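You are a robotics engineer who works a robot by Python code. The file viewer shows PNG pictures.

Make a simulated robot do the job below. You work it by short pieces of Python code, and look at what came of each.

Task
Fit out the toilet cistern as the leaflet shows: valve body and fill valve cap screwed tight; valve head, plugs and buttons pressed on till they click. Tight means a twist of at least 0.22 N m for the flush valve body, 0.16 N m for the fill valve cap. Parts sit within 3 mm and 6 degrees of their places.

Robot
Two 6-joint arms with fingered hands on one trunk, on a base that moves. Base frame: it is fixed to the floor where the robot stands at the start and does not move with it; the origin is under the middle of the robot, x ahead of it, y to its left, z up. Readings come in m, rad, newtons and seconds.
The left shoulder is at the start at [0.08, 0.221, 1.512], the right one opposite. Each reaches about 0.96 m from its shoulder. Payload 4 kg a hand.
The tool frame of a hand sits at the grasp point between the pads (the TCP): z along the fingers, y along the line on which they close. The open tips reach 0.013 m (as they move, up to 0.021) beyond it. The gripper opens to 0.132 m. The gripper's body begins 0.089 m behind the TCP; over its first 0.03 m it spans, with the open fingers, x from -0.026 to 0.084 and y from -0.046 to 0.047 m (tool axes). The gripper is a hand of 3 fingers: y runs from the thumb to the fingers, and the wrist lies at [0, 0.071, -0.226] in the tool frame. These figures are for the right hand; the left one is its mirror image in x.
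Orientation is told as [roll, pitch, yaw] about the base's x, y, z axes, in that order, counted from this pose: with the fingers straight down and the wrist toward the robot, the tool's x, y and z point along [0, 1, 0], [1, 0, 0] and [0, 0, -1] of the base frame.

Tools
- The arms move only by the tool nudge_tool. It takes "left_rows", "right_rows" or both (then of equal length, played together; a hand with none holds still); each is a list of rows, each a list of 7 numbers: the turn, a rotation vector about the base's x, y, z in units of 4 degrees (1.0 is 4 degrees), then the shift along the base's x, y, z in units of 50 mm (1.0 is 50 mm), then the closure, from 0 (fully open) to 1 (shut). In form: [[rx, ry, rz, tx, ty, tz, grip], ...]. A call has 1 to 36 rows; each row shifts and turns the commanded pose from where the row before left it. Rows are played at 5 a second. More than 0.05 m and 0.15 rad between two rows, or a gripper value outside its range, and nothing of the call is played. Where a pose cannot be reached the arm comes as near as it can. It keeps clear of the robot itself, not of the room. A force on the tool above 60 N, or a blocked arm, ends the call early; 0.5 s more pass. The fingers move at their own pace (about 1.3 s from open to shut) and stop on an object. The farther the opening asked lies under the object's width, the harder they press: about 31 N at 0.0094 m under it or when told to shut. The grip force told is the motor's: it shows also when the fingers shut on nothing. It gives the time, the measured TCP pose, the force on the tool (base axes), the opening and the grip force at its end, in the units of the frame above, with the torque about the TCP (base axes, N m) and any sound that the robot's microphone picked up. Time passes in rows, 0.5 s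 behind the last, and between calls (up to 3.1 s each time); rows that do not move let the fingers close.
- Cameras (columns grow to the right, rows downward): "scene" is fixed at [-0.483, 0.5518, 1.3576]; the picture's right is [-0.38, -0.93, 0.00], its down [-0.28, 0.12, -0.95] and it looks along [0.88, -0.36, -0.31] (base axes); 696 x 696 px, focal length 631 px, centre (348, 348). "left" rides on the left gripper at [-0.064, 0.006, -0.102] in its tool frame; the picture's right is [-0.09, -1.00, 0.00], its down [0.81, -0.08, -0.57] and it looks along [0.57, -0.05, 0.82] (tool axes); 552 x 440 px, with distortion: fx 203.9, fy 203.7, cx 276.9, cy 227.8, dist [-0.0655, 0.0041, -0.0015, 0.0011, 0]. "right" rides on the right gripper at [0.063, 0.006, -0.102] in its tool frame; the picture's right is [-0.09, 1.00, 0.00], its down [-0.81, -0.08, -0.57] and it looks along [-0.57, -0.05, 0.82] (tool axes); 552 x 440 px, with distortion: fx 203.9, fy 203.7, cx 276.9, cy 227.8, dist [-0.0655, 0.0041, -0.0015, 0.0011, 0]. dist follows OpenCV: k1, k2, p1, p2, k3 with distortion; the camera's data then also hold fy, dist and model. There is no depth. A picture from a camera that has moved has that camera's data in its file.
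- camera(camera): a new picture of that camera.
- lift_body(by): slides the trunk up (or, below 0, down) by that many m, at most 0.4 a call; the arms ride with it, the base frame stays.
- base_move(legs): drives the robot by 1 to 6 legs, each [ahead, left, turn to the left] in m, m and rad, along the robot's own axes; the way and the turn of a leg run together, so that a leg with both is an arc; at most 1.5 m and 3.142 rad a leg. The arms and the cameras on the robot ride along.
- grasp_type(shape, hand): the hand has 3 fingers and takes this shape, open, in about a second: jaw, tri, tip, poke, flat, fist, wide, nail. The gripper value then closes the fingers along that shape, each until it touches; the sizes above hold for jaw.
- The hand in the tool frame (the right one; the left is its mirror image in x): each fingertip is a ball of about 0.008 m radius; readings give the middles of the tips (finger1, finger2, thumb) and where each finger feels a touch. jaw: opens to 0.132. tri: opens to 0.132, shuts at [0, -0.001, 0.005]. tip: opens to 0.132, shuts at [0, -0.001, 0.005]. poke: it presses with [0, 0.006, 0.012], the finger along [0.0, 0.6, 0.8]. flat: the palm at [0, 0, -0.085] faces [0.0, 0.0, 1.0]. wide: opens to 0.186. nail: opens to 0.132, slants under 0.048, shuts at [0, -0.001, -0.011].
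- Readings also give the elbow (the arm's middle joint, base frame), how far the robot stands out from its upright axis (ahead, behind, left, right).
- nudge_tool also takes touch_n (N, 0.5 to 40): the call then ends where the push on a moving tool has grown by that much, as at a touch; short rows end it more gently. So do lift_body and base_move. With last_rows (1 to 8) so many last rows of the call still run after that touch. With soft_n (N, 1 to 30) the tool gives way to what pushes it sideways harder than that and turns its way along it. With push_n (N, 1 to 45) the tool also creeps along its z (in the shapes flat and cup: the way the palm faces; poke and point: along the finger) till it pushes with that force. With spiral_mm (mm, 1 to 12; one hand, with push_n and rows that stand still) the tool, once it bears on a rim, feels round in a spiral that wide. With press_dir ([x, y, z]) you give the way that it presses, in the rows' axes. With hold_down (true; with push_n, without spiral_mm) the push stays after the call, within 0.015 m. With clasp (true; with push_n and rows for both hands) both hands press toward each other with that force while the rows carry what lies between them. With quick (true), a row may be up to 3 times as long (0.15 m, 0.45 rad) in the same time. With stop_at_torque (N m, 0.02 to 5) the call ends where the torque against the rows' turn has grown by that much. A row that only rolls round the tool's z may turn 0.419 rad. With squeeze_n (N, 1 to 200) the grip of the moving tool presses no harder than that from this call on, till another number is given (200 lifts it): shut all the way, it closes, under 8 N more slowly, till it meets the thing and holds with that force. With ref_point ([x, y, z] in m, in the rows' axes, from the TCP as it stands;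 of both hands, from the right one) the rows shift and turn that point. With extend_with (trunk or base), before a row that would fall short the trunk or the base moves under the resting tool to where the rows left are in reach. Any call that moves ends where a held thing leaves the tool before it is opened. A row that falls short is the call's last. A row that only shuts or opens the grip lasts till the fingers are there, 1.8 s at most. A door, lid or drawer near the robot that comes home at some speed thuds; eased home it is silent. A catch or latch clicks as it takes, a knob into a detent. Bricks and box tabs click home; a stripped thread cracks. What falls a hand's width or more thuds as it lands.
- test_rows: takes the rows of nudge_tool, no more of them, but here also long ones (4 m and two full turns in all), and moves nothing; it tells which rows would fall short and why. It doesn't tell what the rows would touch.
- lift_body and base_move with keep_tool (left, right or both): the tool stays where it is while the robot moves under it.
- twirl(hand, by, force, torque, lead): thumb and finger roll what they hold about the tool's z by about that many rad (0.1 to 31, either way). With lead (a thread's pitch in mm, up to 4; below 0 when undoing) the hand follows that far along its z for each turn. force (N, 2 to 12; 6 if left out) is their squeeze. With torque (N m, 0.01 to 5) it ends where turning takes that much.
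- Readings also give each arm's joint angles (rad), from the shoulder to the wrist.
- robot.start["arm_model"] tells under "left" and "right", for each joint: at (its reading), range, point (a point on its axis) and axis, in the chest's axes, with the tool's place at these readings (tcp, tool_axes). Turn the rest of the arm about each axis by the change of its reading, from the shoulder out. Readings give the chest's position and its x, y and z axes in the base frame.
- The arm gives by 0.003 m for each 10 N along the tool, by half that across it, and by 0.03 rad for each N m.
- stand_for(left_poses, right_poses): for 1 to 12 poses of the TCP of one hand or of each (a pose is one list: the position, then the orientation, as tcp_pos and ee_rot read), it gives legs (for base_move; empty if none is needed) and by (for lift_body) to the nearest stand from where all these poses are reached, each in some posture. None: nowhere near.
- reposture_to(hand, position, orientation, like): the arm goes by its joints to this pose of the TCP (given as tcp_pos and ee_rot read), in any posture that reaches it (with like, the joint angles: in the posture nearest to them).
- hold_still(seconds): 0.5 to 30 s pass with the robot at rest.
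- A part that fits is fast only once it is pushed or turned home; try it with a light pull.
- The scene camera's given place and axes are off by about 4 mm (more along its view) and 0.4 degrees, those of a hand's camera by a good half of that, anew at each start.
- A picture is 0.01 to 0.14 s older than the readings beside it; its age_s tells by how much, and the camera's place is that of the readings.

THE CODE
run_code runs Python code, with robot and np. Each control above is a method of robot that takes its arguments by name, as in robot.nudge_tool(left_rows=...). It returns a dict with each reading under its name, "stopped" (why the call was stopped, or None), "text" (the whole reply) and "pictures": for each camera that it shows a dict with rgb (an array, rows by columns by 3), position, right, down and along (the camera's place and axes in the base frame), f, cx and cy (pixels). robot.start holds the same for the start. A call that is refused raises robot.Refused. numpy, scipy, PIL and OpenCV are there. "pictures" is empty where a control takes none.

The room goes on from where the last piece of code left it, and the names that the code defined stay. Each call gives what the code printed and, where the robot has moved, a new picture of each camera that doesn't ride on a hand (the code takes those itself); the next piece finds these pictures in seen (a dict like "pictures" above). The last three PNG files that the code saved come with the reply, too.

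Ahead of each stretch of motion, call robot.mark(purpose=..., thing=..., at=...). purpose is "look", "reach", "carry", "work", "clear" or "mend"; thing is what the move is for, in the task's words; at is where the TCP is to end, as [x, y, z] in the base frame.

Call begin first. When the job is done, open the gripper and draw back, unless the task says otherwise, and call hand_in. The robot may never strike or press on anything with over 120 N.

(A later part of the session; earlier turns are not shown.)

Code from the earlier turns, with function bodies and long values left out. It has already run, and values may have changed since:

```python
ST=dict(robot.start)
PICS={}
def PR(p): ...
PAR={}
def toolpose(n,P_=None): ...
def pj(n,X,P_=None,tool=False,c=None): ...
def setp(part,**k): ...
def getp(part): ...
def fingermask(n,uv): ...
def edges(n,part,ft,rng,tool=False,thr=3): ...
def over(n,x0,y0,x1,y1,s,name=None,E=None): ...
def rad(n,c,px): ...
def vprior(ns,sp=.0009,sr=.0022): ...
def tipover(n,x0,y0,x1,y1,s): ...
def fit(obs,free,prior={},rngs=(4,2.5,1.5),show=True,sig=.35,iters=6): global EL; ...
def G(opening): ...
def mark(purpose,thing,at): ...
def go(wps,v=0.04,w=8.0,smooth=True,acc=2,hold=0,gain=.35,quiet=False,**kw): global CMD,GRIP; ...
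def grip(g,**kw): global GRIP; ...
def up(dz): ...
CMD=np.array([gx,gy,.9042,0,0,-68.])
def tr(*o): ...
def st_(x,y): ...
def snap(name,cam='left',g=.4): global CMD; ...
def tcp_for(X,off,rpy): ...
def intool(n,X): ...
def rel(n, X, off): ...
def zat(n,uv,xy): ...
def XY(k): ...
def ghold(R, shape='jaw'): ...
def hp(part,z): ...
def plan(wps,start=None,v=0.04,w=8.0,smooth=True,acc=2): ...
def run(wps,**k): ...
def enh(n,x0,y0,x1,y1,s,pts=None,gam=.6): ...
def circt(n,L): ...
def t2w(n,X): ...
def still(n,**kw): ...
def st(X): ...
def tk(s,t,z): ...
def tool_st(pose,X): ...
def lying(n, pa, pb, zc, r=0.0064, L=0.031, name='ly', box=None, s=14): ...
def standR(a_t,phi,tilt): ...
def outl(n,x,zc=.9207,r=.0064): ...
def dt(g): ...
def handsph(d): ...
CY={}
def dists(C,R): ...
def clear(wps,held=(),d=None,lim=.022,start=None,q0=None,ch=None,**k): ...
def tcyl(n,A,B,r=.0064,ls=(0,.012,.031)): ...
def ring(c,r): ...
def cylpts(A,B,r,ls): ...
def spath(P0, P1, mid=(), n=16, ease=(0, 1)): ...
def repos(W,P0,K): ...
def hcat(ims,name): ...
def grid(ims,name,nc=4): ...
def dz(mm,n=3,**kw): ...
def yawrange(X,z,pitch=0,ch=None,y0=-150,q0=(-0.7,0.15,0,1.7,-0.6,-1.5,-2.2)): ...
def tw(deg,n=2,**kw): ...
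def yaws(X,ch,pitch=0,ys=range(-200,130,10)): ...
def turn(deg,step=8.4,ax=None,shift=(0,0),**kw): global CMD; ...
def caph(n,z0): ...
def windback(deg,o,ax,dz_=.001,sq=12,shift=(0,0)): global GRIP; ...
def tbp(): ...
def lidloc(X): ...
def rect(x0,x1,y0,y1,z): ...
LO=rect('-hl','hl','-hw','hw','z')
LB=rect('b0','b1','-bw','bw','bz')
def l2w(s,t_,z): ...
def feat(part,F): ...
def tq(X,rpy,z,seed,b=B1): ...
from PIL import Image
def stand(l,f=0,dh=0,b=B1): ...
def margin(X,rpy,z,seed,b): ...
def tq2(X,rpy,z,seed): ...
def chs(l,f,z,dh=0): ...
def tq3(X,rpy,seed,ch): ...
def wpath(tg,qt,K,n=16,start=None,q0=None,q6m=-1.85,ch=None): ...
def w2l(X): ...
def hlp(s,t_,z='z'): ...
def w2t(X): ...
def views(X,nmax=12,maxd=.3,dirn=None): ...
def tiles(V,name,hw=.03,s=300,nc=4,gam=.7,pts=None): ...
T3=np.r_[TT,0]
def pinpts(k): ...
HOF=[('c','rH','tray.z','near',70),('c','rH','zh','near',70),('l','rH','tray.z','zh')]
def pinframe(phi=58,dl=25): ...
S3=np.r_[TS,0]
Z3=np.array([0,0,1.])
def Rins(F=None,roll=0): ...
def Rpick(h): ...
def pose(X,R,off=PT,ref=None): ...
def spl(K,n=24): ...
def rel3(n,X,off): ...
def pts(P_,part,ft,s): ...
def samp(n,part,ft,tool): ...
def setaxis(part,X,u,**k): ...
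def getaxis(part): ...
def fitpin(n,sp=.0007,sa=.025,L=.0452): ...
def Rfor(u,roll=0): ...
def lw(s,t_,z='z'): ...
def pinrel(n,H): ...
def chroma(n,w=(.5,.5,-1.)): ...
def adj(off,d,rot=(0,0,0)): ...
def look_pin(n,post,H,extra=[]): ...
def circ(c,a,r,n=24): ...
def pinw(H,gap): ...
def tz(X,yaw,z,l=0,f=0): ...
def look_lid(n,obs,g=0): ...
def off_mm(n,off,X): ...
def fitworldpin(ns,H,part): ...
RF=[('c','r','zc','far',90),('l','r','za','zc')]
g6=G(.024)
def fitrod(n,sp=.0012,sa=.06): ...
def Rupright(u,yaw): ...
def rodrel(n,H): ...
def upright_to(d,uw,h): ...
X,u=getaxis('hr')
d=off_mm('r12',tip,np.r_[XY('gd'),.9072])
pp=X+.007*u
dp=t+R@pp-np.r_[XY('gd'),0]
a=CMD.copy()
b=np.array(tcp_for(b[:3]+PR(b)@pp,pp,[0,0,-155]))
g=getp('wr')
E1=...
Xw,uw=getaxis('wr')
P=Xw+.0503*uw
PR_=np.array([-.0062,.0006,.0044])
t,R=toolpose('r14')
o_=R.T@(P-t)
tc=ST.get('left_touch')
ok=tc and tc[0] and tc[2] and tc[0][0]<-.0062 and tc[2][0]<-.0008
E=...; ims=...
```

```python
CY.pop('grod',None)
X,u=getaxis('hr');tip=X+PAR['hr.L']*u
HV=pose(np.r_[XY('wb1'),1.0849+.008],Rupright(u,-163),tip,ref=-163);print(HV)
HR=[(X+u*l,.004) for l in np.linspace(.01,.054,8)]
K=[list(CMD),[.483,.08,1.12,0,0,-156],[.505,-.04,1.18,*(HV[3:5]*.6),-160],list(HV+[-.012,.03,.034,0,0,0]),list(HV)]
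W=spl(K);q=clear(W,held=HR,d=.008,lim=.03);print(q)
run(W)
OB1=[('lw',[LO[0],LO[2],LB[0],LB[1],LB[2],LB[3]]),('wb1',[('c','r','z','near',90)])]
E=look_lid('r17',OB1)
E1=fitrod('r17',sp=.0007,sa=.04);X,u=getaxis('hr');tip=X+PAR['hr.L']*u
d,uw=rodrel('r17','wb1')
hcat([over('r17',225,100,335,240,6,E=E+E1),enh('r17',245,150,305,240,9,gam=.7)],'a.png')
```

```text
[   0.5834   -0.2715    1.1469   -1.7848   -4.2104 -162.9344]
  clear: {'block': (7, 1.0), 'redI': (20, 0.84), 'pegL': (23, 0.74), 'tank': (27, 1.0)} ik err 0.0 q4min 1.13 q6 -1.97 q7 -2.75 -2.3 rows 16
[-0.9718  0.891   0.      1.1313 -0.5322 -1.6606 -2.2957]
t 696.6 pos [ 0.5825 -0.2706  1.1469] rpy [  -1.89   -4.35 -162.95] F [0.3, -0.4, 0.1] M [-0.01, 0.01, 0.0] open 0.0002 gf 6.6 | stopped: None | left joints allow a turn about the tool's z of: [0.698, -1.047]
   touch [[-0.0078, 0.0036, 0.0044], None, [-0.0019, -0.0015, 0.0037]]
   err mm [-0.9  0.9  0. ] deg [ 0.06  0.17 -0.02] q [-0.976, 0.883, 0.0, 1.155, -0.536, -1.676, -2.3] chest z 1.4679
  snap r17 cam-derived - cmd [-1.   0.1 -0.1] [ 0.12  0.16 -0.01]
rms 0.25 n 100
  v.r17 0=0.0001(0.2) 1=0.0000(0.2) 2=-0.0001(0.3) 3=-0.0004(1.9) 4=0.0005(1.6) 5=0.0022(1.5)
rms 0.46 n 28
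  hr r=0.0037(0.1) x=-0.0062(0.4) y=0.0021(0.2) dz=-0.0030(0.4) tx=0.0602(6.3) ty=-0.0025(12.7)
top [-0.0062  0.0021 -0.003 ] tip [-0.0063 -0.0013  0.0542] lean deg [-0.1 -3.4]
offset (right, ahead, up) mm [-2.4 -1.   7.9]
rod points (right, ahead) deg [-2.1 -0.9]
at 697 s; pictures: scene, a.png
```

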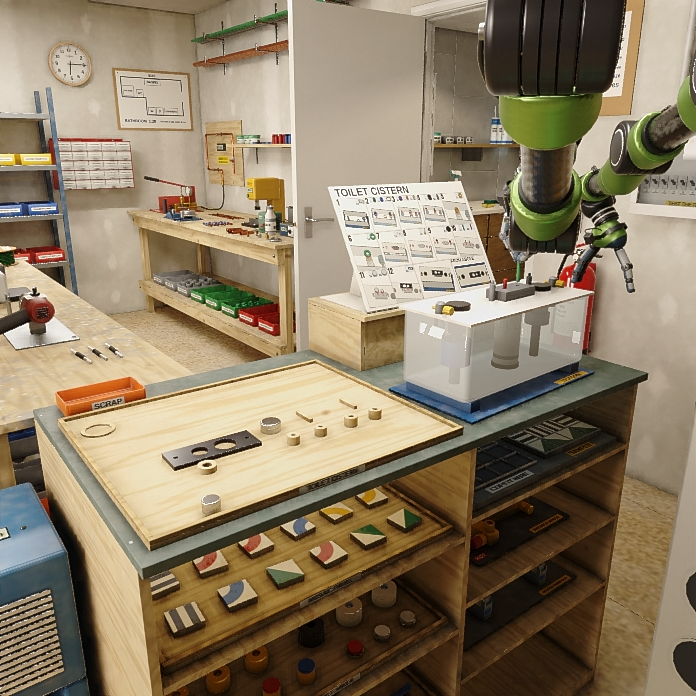

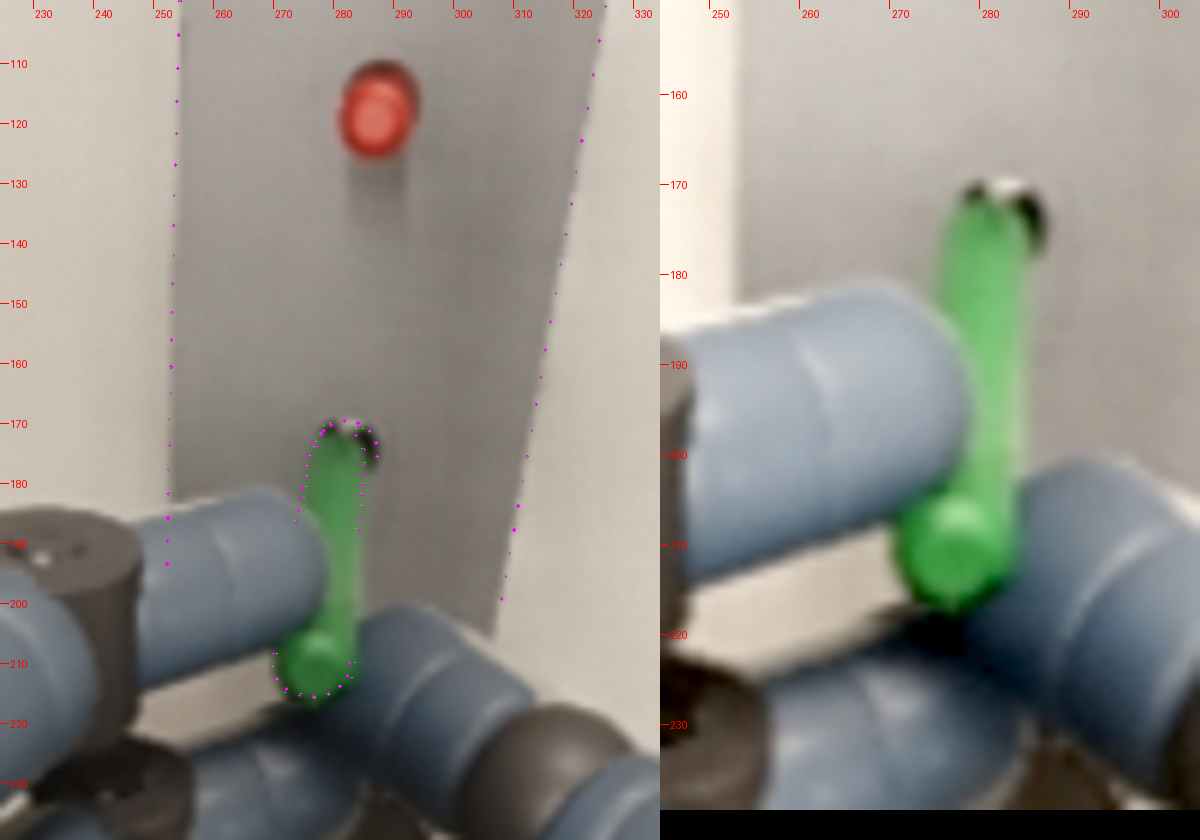

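```python
go([upright_to(d*[.9,.9,1],uw,.0025)],v=.004,w=1.5,acc=0,hold=1,gain=0)
E=look_lid('r18',OB1[:1]);E1=fitrod('r18',sp=.0005,sa=.03);X,u=getaxis('hr');tip=X+PAR['hr.L']*u
d,uw=rodrel('r18','wb1')
hcat([over('r18',245,150,305,240,9,E=E+E1),enh('r18',245,150,305,240,9,pts=pj('r18',ring([*XY('wb1'),1.0849],.0045)),gam=.7)],'a.png')
```

```text
t 697.9 pos [ 0.5833 -0.2703  1.1423] rpy [  -0.17   -3.38 -163.01] F [0.0, -0.1, 0.1] M [0.04, 0.0, -0.01] open 0.0002 gf 2.7 | stopped: None | left joints allow a turn about the tool's z of: [0.698, -0.873]
   touch [[-0.0068, 0.0044, 0.0054], None, [-0.0033, -0.0031, 0.0039]]
   err mm [-0.3  1.4  0.5] deg [0.38 0.22 0.04] q [-0.974, 0.853, 0.0, 1.196, -0.531, -1.655, -2.288] chest z 1.4679
  snap r18 cam-derived - cmd [-0.5  1.4  0.2] [ 0.32  0.24 -0.03]
rms 0.24 n 92
  v.r18 0=0.0003(0.2) 1=-0.0003(0.1) 2=-0.0006(0.3) 3=-0.0004(1.9) 4=0.0006(1.7) 5=0.0021(1.5)
rms 0.52 n 26
  hr r=0.0039(0.1) x=-0.0061(0.3) y=0.0017(0.3) dz=-0.0031(0.4) tx=0.0408(7.0) ty=-0.0311(12.0)
top [-0.0061  0.0017 -0.0031] tip [-0.0078 -0.0006  0.0541] lean deg [-1.8 -2.3]
offset (right, ahead, up) mm [-2.3 -0.2  2.4]
rod points (right, ahead) deg [-1.9 -1.1]
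at 698 s; pictures: scene, a.png
```

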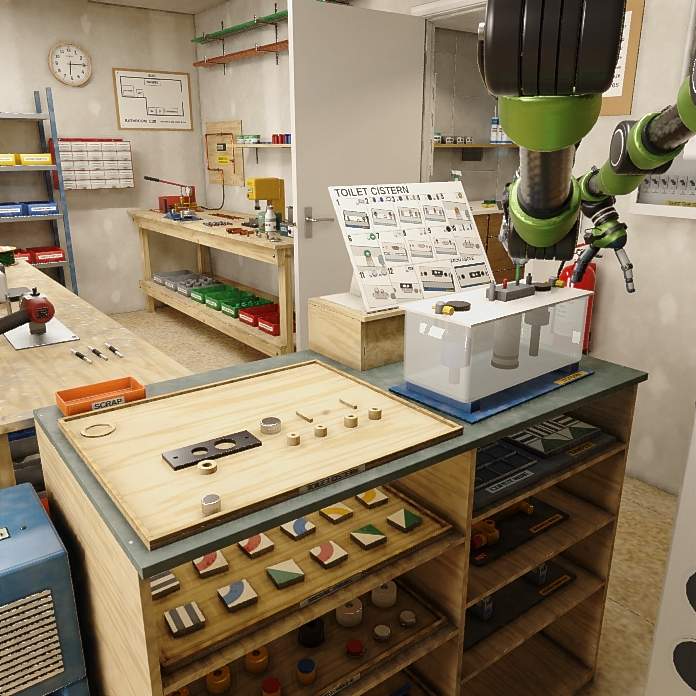

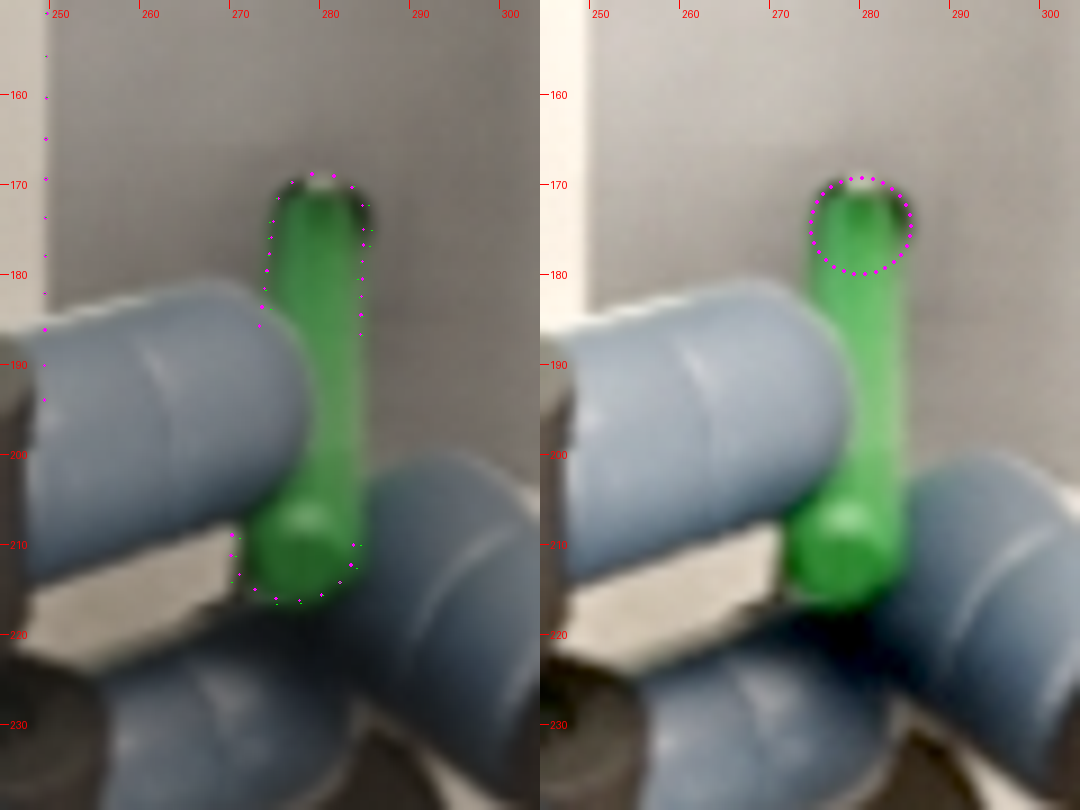

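```python
mark('work','green rod',np.r_[CMD[:2],1.101])
pp=np.array([-.006,.001,.0042]);dp=off_mm('r18',pp,np.r_[XY('wb1'),1.0849])
a=CMD[:3]+.0008*S3+.0002*T3-.0005*Z3
r=go([list(a),list(a-.008*Z3)],v=.002,acc=0,gain=0,touch_n=2.5)
if not r['stopped']:
    E=look_lid('r19',OB1[:1]);dp=off_mm('r19',pp,np.r_[XY('wb1'),1.0849])
    enh('r19',245,150,305,240,9,pts=pj('r19',ring([*XY('wb1'),1.0849],.0045)),gam=.7).save('a.png')
```

```text
offset (right, ahead, up) mm [-0.3  1.2 52.3]
t 699.3 pos [ 0.5849 -0.2727  1.133 ] rpy [  -0.17   -3.38 -163.01] F [0.2, 0.2, 1.7] M [0.02, 0.02, 0.0] open 0.0002 gf 3.5 | stopped: None | left joints allow a turn about the tool's z of: [0.698, -1.222]
   touch [[-0.008, 0.0037, 0.0054], None, [-0.0025, -0.0032, 0.0044]]
   err mm [ 0.9 -0.3 -0.3] deg [0.38 0.22 0.04] q [-0.976, 0.846, 0.0, 1.18, -0.531, -1.637, -2.276] chest z 1.4679
  snap r19 cam-derived - cmd [-0.4 -0.5  0. ] [0.24 0.26 0.06]
rms 0.23 n 91
  v.r19 0=-0.0003(0.1) 1=0.0003(0.1) 2=-0.0001(0.2) 3=-0.0002(1.9) 4=0.0002(1.6) 5=0.0022(1.5)
offset (right, ahead, up) mm [ 0.9  0.7 44.2]
at 699 s; pictures: scene, a.png
```

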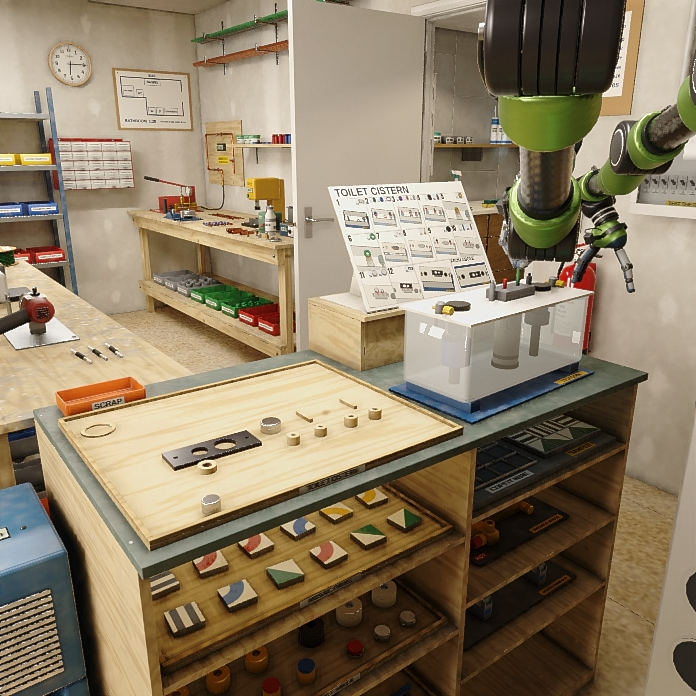

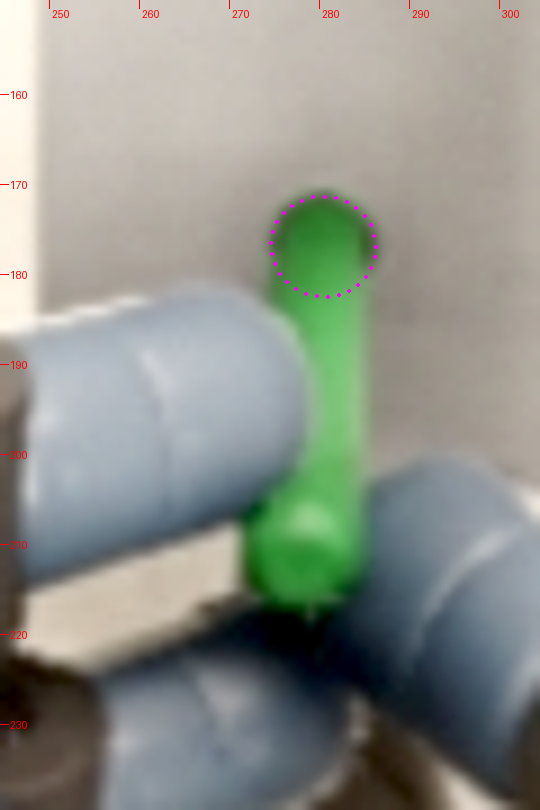

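```python
a=CMD[:3]+np.r_[-.8*dp[:2],-.008]
r=go([list(a),list(a-.0255*Z3)],v=.003,acc=0,gain=0,touch_n=2.5)
E=look_lid('r20',OB1[:1]);d=off_mm('r20',pp,np.r_[XY('wb1'),1.0849])
enh('r20',235,80,325,250,5,gam=.7).save('c.png')
print(getp('btnL'))
V=views(np.array([.496,.2965,.9]),12);print([(n,round(d,2),v.round(2)) for d,n,uv,v in V]);tiles(V,'a.png',hw=.028,s=330)
V=views(np.array([.283,.44,.9]),12);print([(n,round(d,2),v.round(2)) for d,n,uv,v in V]);tiles(V,'b.png',hw=.028,s=330)
```

```text
t 702.1 pos [ 0.583  -0.2712  1.1016] rpy [  -0.17   -3.38 -163.01] F [0.8, -0.1, 1.5] M [0.03, 0.0, -0.01] open 0.0002 gf 3.2 | stopped: None | left joints allow a turn about the tool's z of: [0.698, -1.047]
   touch [[-0.0079, 0.0047, 0.0045], None, [-0.0033, -0.0037, 0.0039]]
   err mm [-0.3  0.8  1.8] deg [0.38 0.22 0.04] q [-0.974, 0.813, 0.0, 1.147, -0.529, -1.58, -2.243] chest z 1.4679
  snap r20 cam-derived - cmd [-0.1  0.3  2. ] [0.25 0.2  0.03]
rms 0.21 n 79
  v.r20 0=-0.0002(0.1) 1=-0.0001(0.1) 2=-0.0001(0.2) 3=-0.0004(1.8) 4=0.0005(1.4) 5=0.0019(1.5)
offset (right, ahead, up) mm [ 0.2  0.5 11.9]
{'x': 0.4959, 'y': 0.2965, 'z': 0.9038, 'r': 0.0182}
[('e10', np.float64(0.09), array([0.25, 0.19, 0.95])), ('e1', np.float64(0.11), array([0.05, 0.64, 0.77])), ('e2', np.float64(0.11), array([0.05, 0.64, 0.77])), ('e0', np.float64(0.13), array([0.04, 0.54, 0.84])), ('e3', np.float64(0.15), array([0.04, 0.48, 0.87])), ('d2', np.float64(0.18), array([0.63, 0.43, 0.65])), ('r2', np.float64(0.19), array([-0.36, -0.48,  0.8 ])), ('r1', np.float64(0.19), array([-0.36, -0.48,  0.8 ])), ('b1', np.float64(0.19), array([-0.28, -0.59,  0.76])), ('b0', np.float64(0.19), array([-0.28, -0.59,  0.76])), ('d1', np.float64(0.2), array([0.57, 0.38, 0.73])), ('r0', np.float64(0.21), array([-0.32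, -0.43,  0.84]))]
[('g3', np.float64(0.16), array([ 0.25, -0.69,  0.68])), ('q9', np.float64(0.16), array([-0.24, -0.68,  0.7 ])), ('g2', np.float64(0.17), array([ 0.24, -0.63,  0.74])), ('o0', np.float64(0.17), array([ 0.3 , -0.25,  0.92])), ('q8', np.float64(0.18), array([-0.21, -0.59,  0.78])), ('g4', np.float64(0.18), array([ 0.22, -0.58,  0.78])), ('q10', np.float64(0.19), array([-0.2 , -0.56,  0.8 ])), ('w1', np.float64(0.2), array([-0.05,  0.27,  0.96])), ('w0', np.float64(0.24), array([-0.05,  0.23,  0.97]))]
at 702 s; pictures: scene, c.png, a.png, b.png
```

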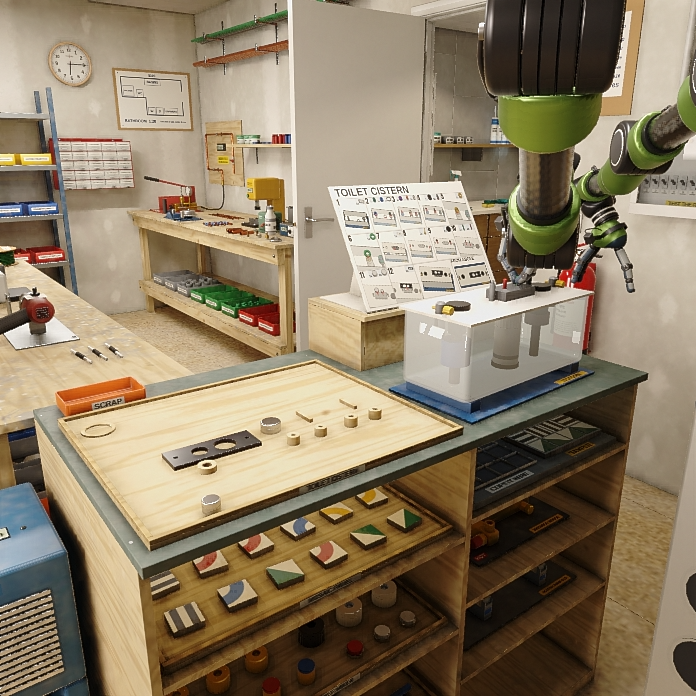

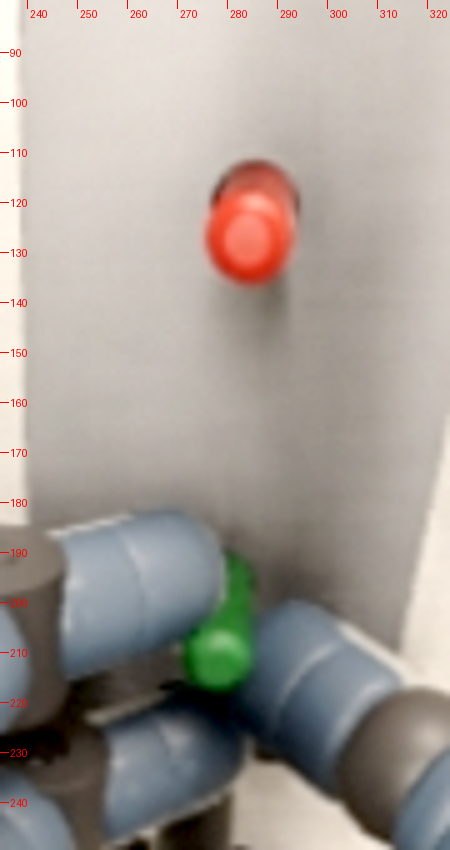

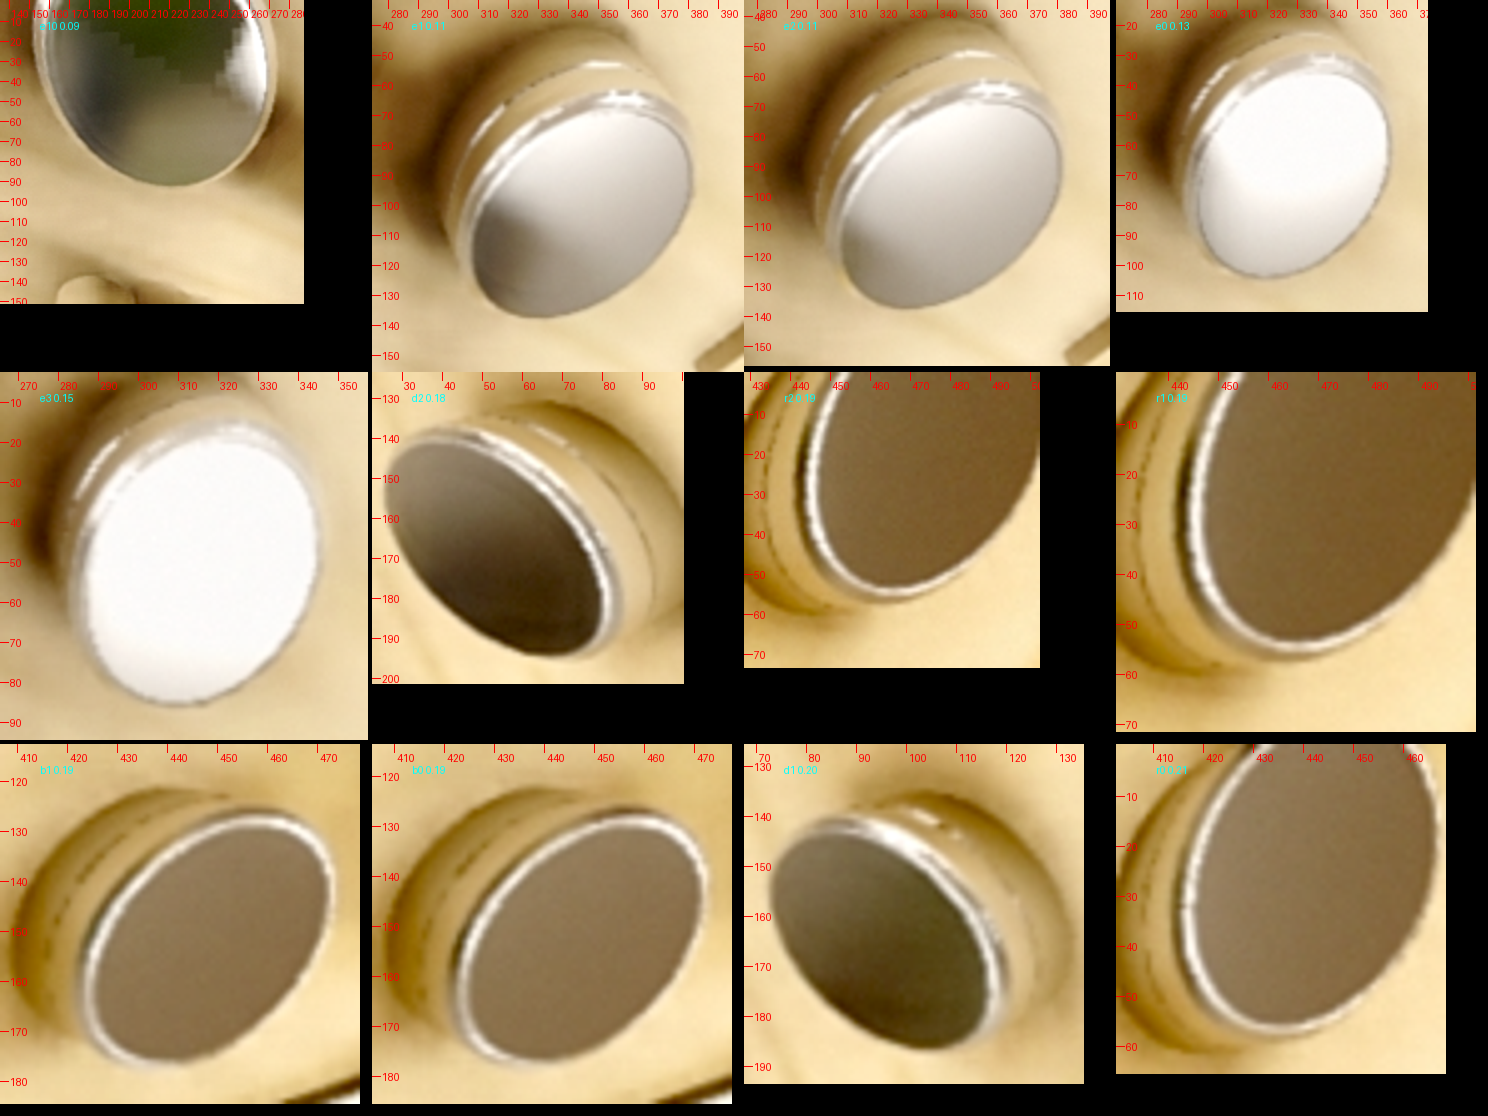

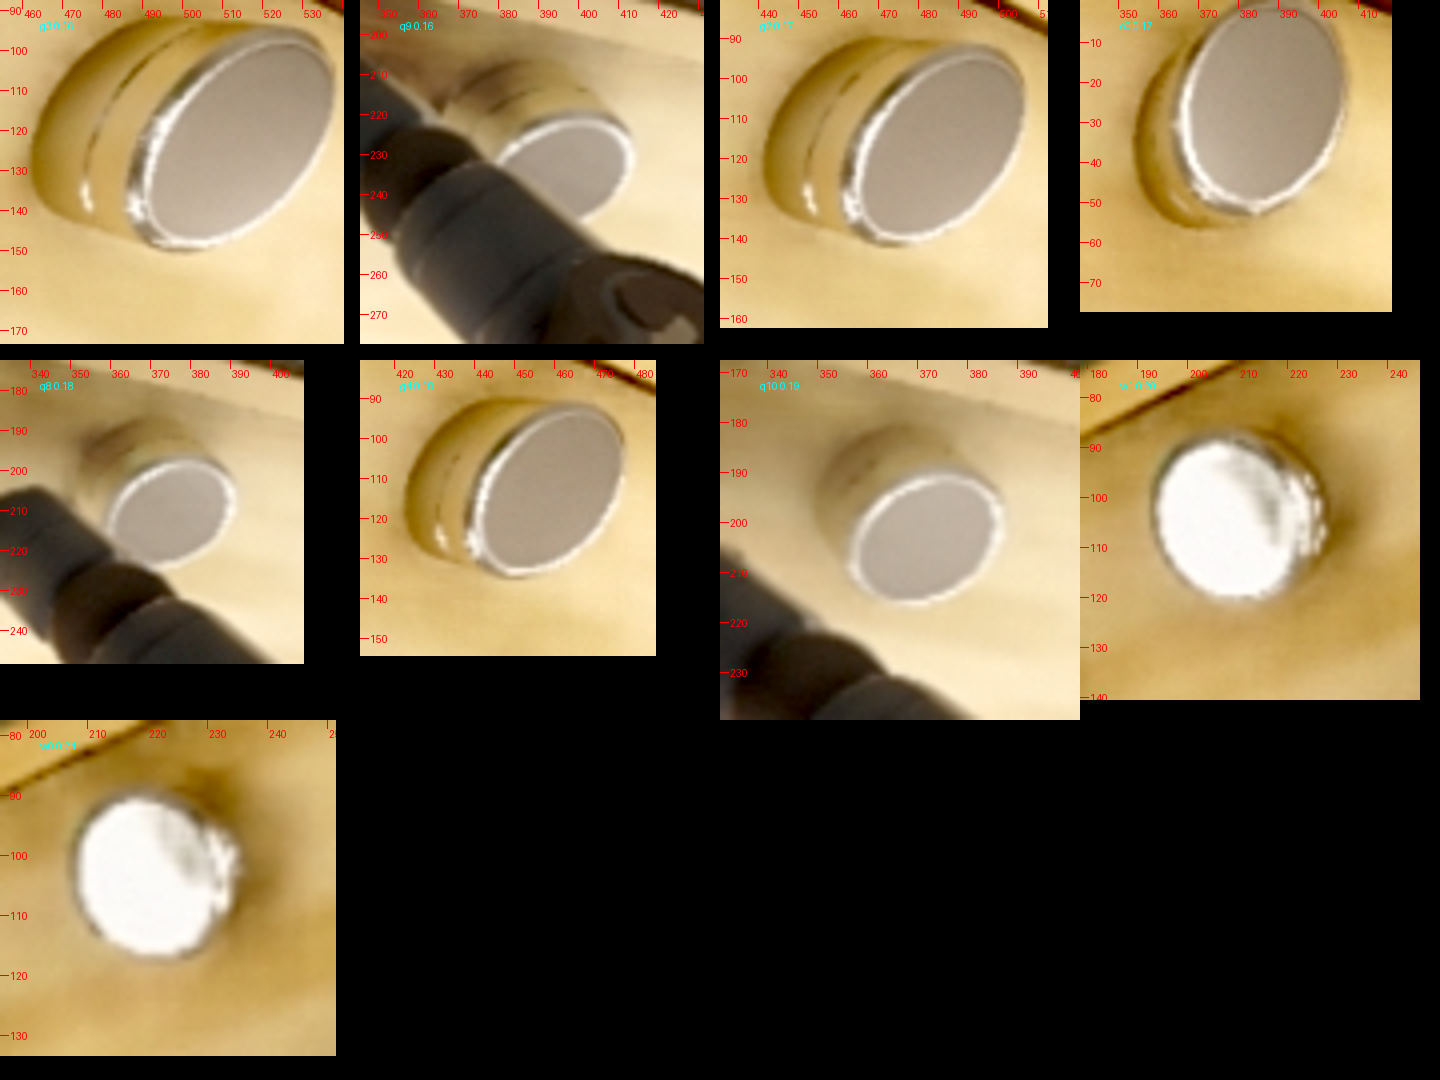

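```python
setp('bL',x=.4959,y=.2965,r=.018,rt=.0165,z=.906,zc=.9045)
x0=tr(('g2',(484,116)),('q10',(371.5,203)),('w0',(219.5,103.5)));print(x0)
setp('bS',x=x0[0][0],y=x0[0][1],r=.013,rt=.0115,z=.906,zc=.9045)
BF=[('c','rt','z','near',80),('c','r','zc','far',70),('c','r','tray.z','near',60)]
o4=[(n,'bL',BF) for n in ('e1','e0','d2','b0','d1','r0')]+[(n,'bS',BF) for n in ('g3','g2','g4','o0','q10','q8','w1')]
E,res=fit(o4,[f'{k}.{a}' for k in ('bL','bS') for a in ('x','y','zc','z','r','rt')],vprior(sorted({o[0] for o in o4}),.0008,.002),rngs=(3,2,1.5))
ims=[]
for n,k,_ in o4[:12]:
    uv=pj(n,np.array([np.r_[XY(k),.9]]))[0];x0=int(np.clip(uv[0]-50,0,452));y0=int(np.clip(uv[1]-50,0,340));ims.append(over(n,x0,y0,x0+100,y0+100,4))
grid(ims,'a.png',4)
```

```text
(array([0.2792, 0.4374, 0.9063]), [0.0001, 0.0002, 0.0001])
rms 0.44 n 965
  bL x=0.4964(0.4) y=0.2967(0.4) zc=0.9053(0.4) z=0.9067(0.2) r=0.0182(0.1) rt=0.0168(0.1)
  bS x=0.2800(0.3) y=0.4369(0.4) zc=0.9065(0.4) z=0.9072(0.2) r=0.0124(0.1) rt=0.0112(0.1)
at 702 s; pictures: a.png
```

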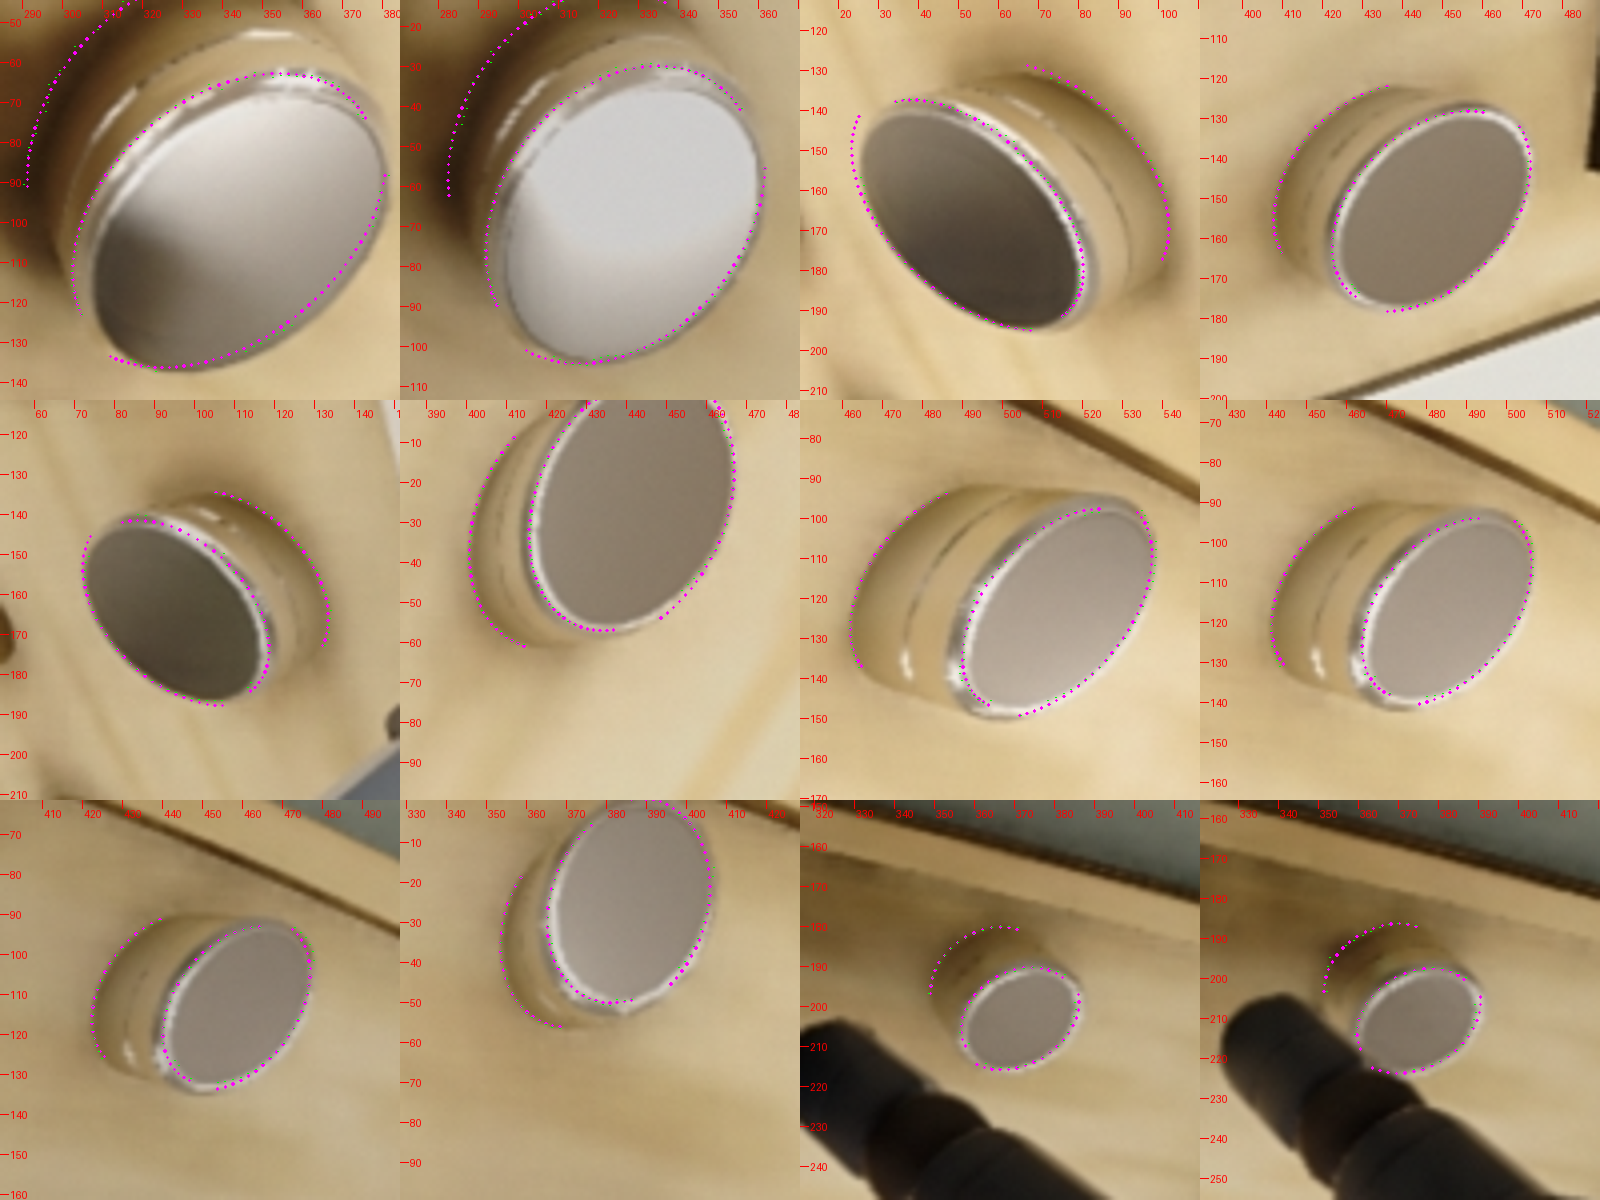

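```python
print([k for k in PICS])
print(getp('bL'),getp('bS'),getp('bzL'),getp('bzS'))
V=views(np.r_[XY('bL'),.9],nmax=8);tiles(V,'a.png',hw=.035)
V=views(np.r_[XY('bS'),.9],nmax=8);tiles(V,'b.png',hw=.03)
r=robot.camera(camera='scene');Image.fromarray(r['pictures']['scene']['rgb']).resize((1044,1044)).save('c.png')
```

```text
['s0', 's1', 's2', 'la', 'sc1', 'lb', 'lc', 'g0', 'g1', 'S0', 'L0', 'g2', 'g3', 'g4', 'sg4', 't0', 't1', 't2', 't3', 't4', 't0b', 'b0', 'b1', 'b2', 'b3', 'f0', 'f1', 'f2', 'f3', 'f4', 'sf4', 'f5', 'f6', 'f7', 'f8', 'f9', 'f10', 'f11', 'p0', 'p1', 'p2', 'p3', 'p4', 'o0', 'o1', 'o2', 'o3', 'o4', 'so4', 'o5', 'o6', 'o7', 'o8', 'o9', 'o10', 'o11', 'so11', 'm0', 'sm0', 'm1', 'sm1', 'm2', 'sm2', 'm3', 'sm3', 'sm4', 'm5', 'm6', 'sm6', 's_a', 'm7', 'h1', 'h1s', 'h2', 'h2s', 'h3', 'h3s', 'h4', 'h4s', 'h5', 'h5s', 'h6', 'h7', 'h8', 'h8s', 'h9', 'k0', 'k1', 'k1s', 'k2', 'k3', 'k3s', 'k4', 'k4s', 'k5', 'k6', 'k7', 'k8', 'k9', 'k9s', 'k10', 'k11', 'k12', 'k13', 'k14', 'k15', 'k16', 'k17', 'k18', 'k19', 'k20', 'k21', 'k22', 'k23', 'k24', 'k25', 'w0', 'w0s', 'w1', 'w2', 'w2s', 'w3', 'w4', 'w4s', 'w5', 'w5s', 'w6', 'w7', 'w7s', 'w8', 'w8s', 'w9', 'w10', 'w10s', 'c0', 'c0s', 'c1', 'c2', 'c2s', 'c3', 'c4', 'c4s', 'c5', 'c5s', 'c6', 'c7', 'c8', 'c8s', 'c9', 'c10', 'v0', 'v0s', 'v1', 'v2', 'v3', 'v3s', 'v4', 'v5', 'v5s', 'y0', 'y0s', 'y1', 'y2', 'y2s', 'y3', 'y4', 'n0', 'n0s', 'n1', 'n2', 'n3', 'l0s', 'd0', 'd1', 'd1s', 'd2', 'd3', 'd3s', 'd4', 'd4s', 'd5', 'd5s', 'd6', 'd6s', 'd7', 'd7s', 'e0', 'e0s', 'e1', 'e2', 'e3', 'e4', 'e4s', 'e4y', 'e5', 'e5y', 'e6', 'e7', 'e8', 'e9', 'e9s', 'e10', 'e11', 'e12', 'e12s', 'e12y', 'e13', 'e13y', 'e14', 'e14y', 'e15', 'e15y', 'e16', 'e17', 'e18', 'q0', 'q0s', 'q1', 'q2', 'q3', 'q4', 'q5', 'q6', 'q7', 'q8', 'q9', 'q10', 'q11', 'q12',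 'q13', 'q14', 'q15', 'r0', 'r1', 'r2', 'r3', 'r4', 'r5', 'r6', 'r7', 'r8', 'r8s', 'r9', 'r10', 'r11', 'r12', 'r13', 'r14', 'r15', 'r16', 'r17', 'r18', 'r19', 'r20']
{'x': 0.4964, 'y': 0.2967, 'r': 0.0182, 'rt': 0.0168, 'z': 0.9067, 'zc': 0.9053} {'x': 0.28, 'y': 0.4369, 'r': 0.0124, 'rt': 0.0112, 'z': 0.9072, 'zc': 0.9065} {'x': 0.4582, 'y': 0.3824, 'z': 0.8968, 'r': 0.0186} {'x': 0.448, 'y': 0.4252, 'z': 0.8969, 'r': 0.0136}
at 702 s; pictures: a.png, b.png, c.png
```

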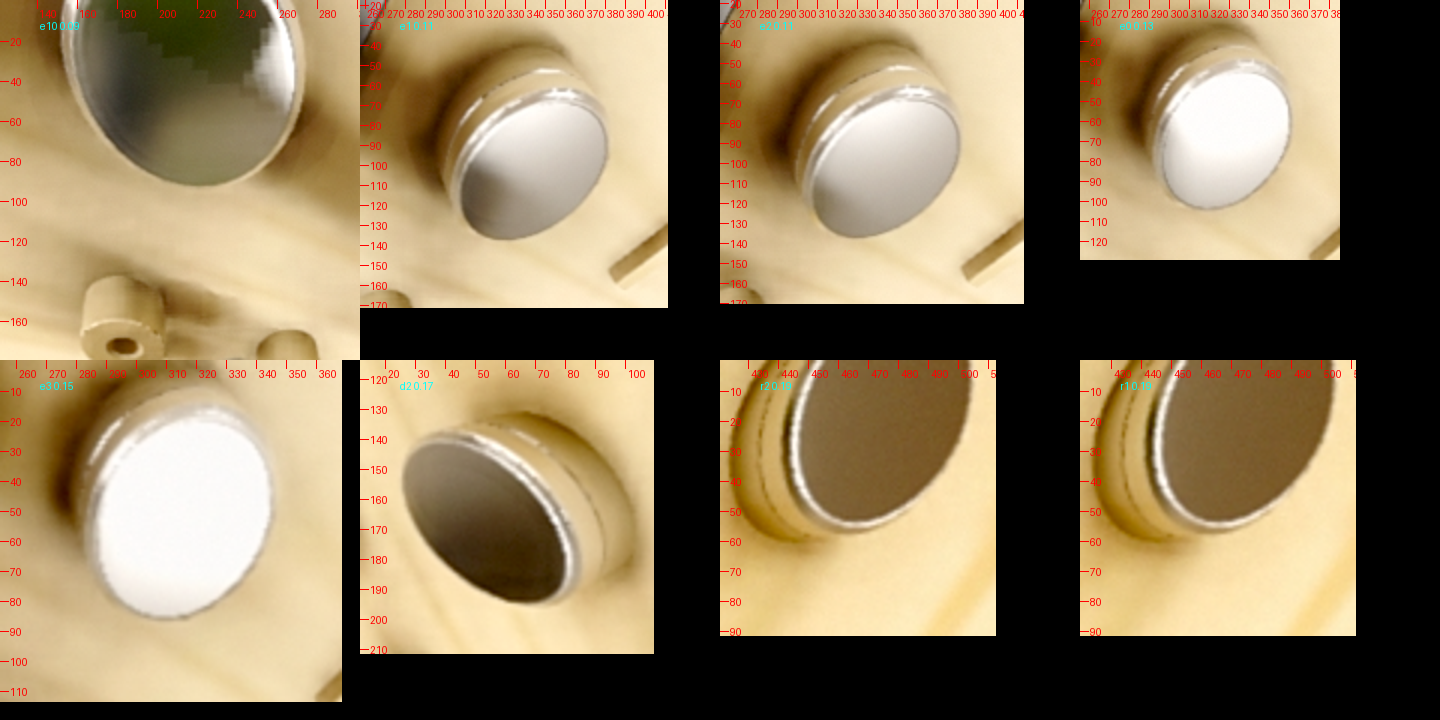

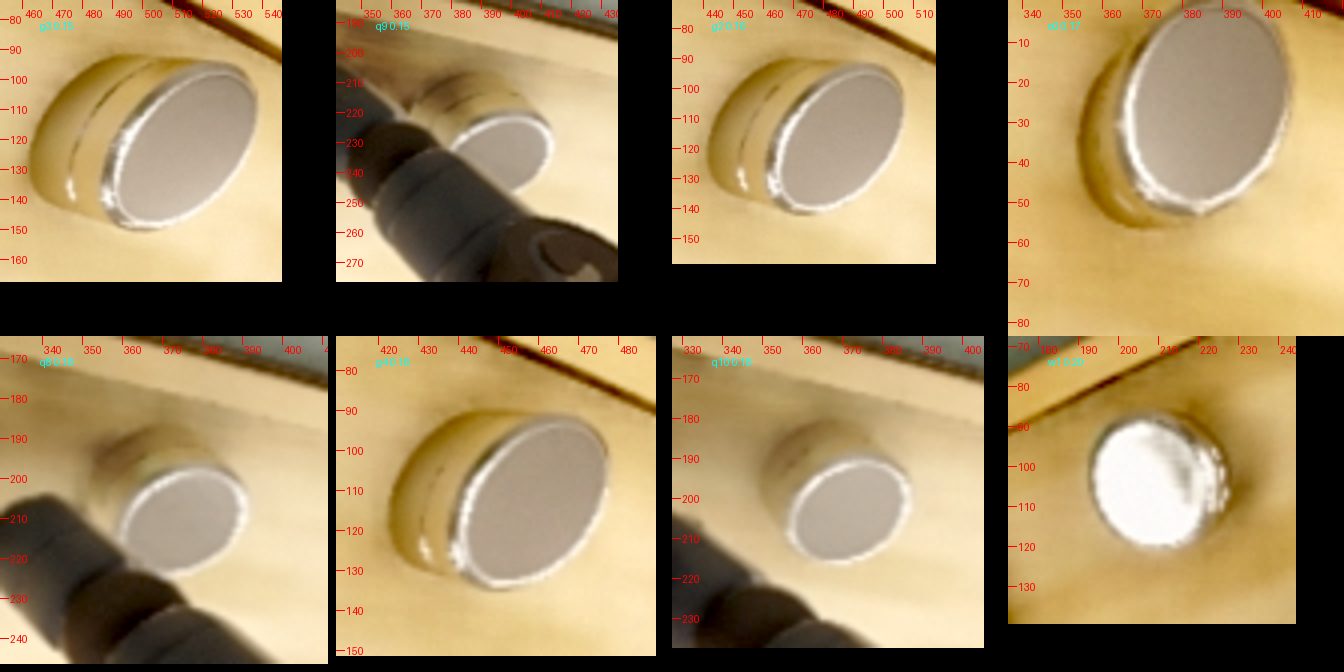

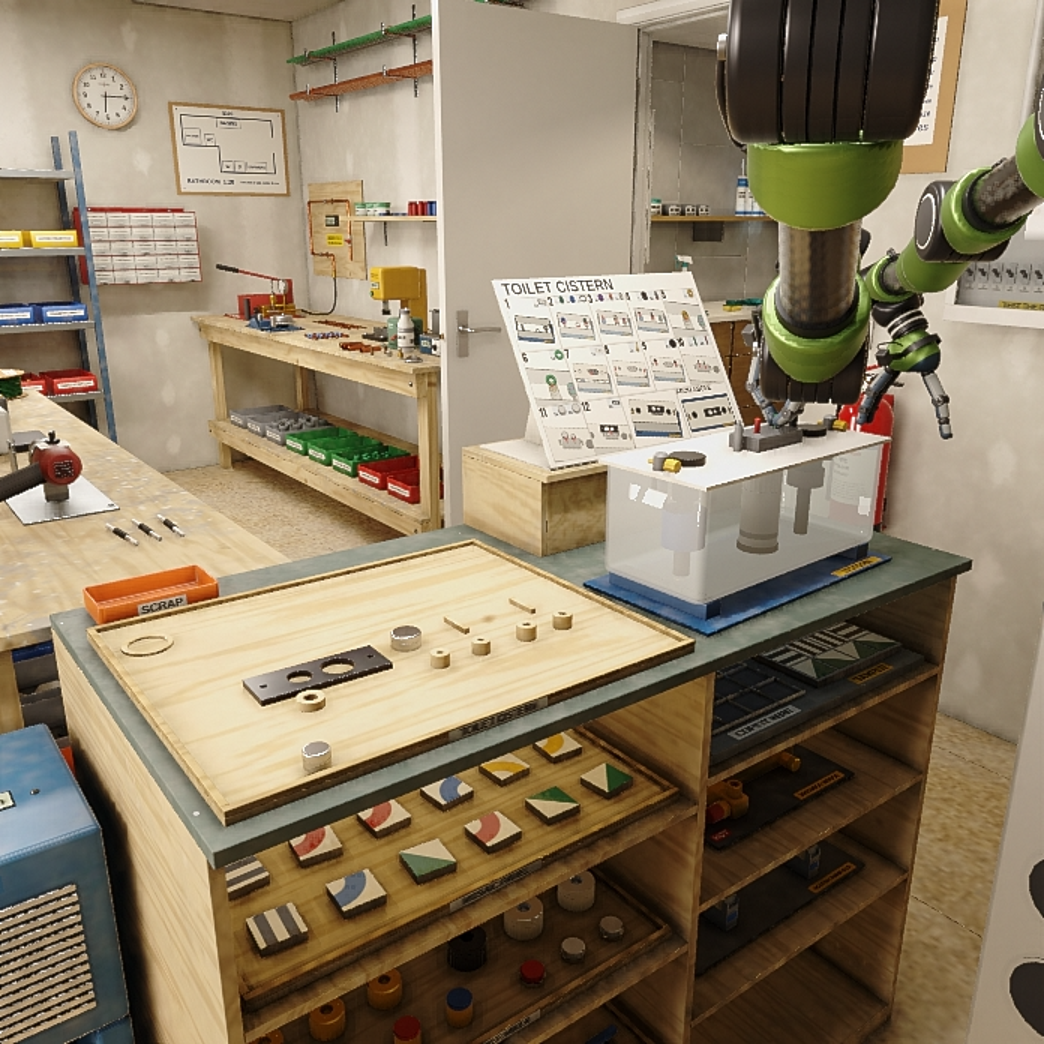

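```python
Xl=np.array([0.90,-0.12,1.06])
V=views(Xl,nmax=40,maxd=.5)
print([(round(v[0],2),v[1]) for v in V])
p=robot.camera(camera='scene')['pictures']['scene']
ims=[np.array(robot.camera(camera='scene')['pictures']['scene']['rgb'],float) for i in range(6)]
a=np.mean(ims,0).astype('uint8')
Image.fromarray(a[255:320,345:495]).resize((1500,650),Image.LANCZOS).save('a.png')
hcat([Image.fromarray(PICS[n]['rgb']) for n in ['la','lb','lc']],'b.png')
```

```text
[(np.float64(0.23), 'la'), (np.float64(0.28), 'lb'), (np.float64(0.32), 'lc'), (np.float64(0.42), 'w4'), (np.float64(0.42), 'w3'), (np.float64(0.42), 'f0'), (np.float64(0.43), 'o6'), (np.float64(0.43), 'm0'), (np.float64(0.43), 'w2'), (np.float64(0.43), 'q13'), (np.float64(0.43), 'f10'), (np.float64(0.43), 'o9'), (np.float64(0.43), 'q12'), (np.float64(0.43), 'o7'), (np.float64(0.43), 'o10'), (np.float64(0.43), 'h9'), (np.float64(0.43), 'o5'), (np.float64(0.44), 'q11'), (np.float64(0.44), 'o8'), (np.float64(0.44), 'h8'), (np.float64(0.44), 'm6'), (np.float64(0.44), 'm7'), (np.float64(0.44), 'o11'), (np.float64(0.45), 'c9'), (np.float64(0.45), 'c3'), (np.float64(0.46), 't0'), (np.float64(0.46), 't0b'), (np.float64(0.46), 'k3'), (np.float64(0.46), 'c2'), (np.float64(0.46), 'k2'), (np.float64(0.46), 'k5'), (np.float64(0.46), 'k4'), (np.float64(0.48), 'k0'), (np.float64(0.48), 'k1'), (np.float64(0.49), 'e18'), (np.float64(0.49), 'e16'), (np.float64(0.5), 'e17')]
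at 702 s; pictures: a.png, b.png
```

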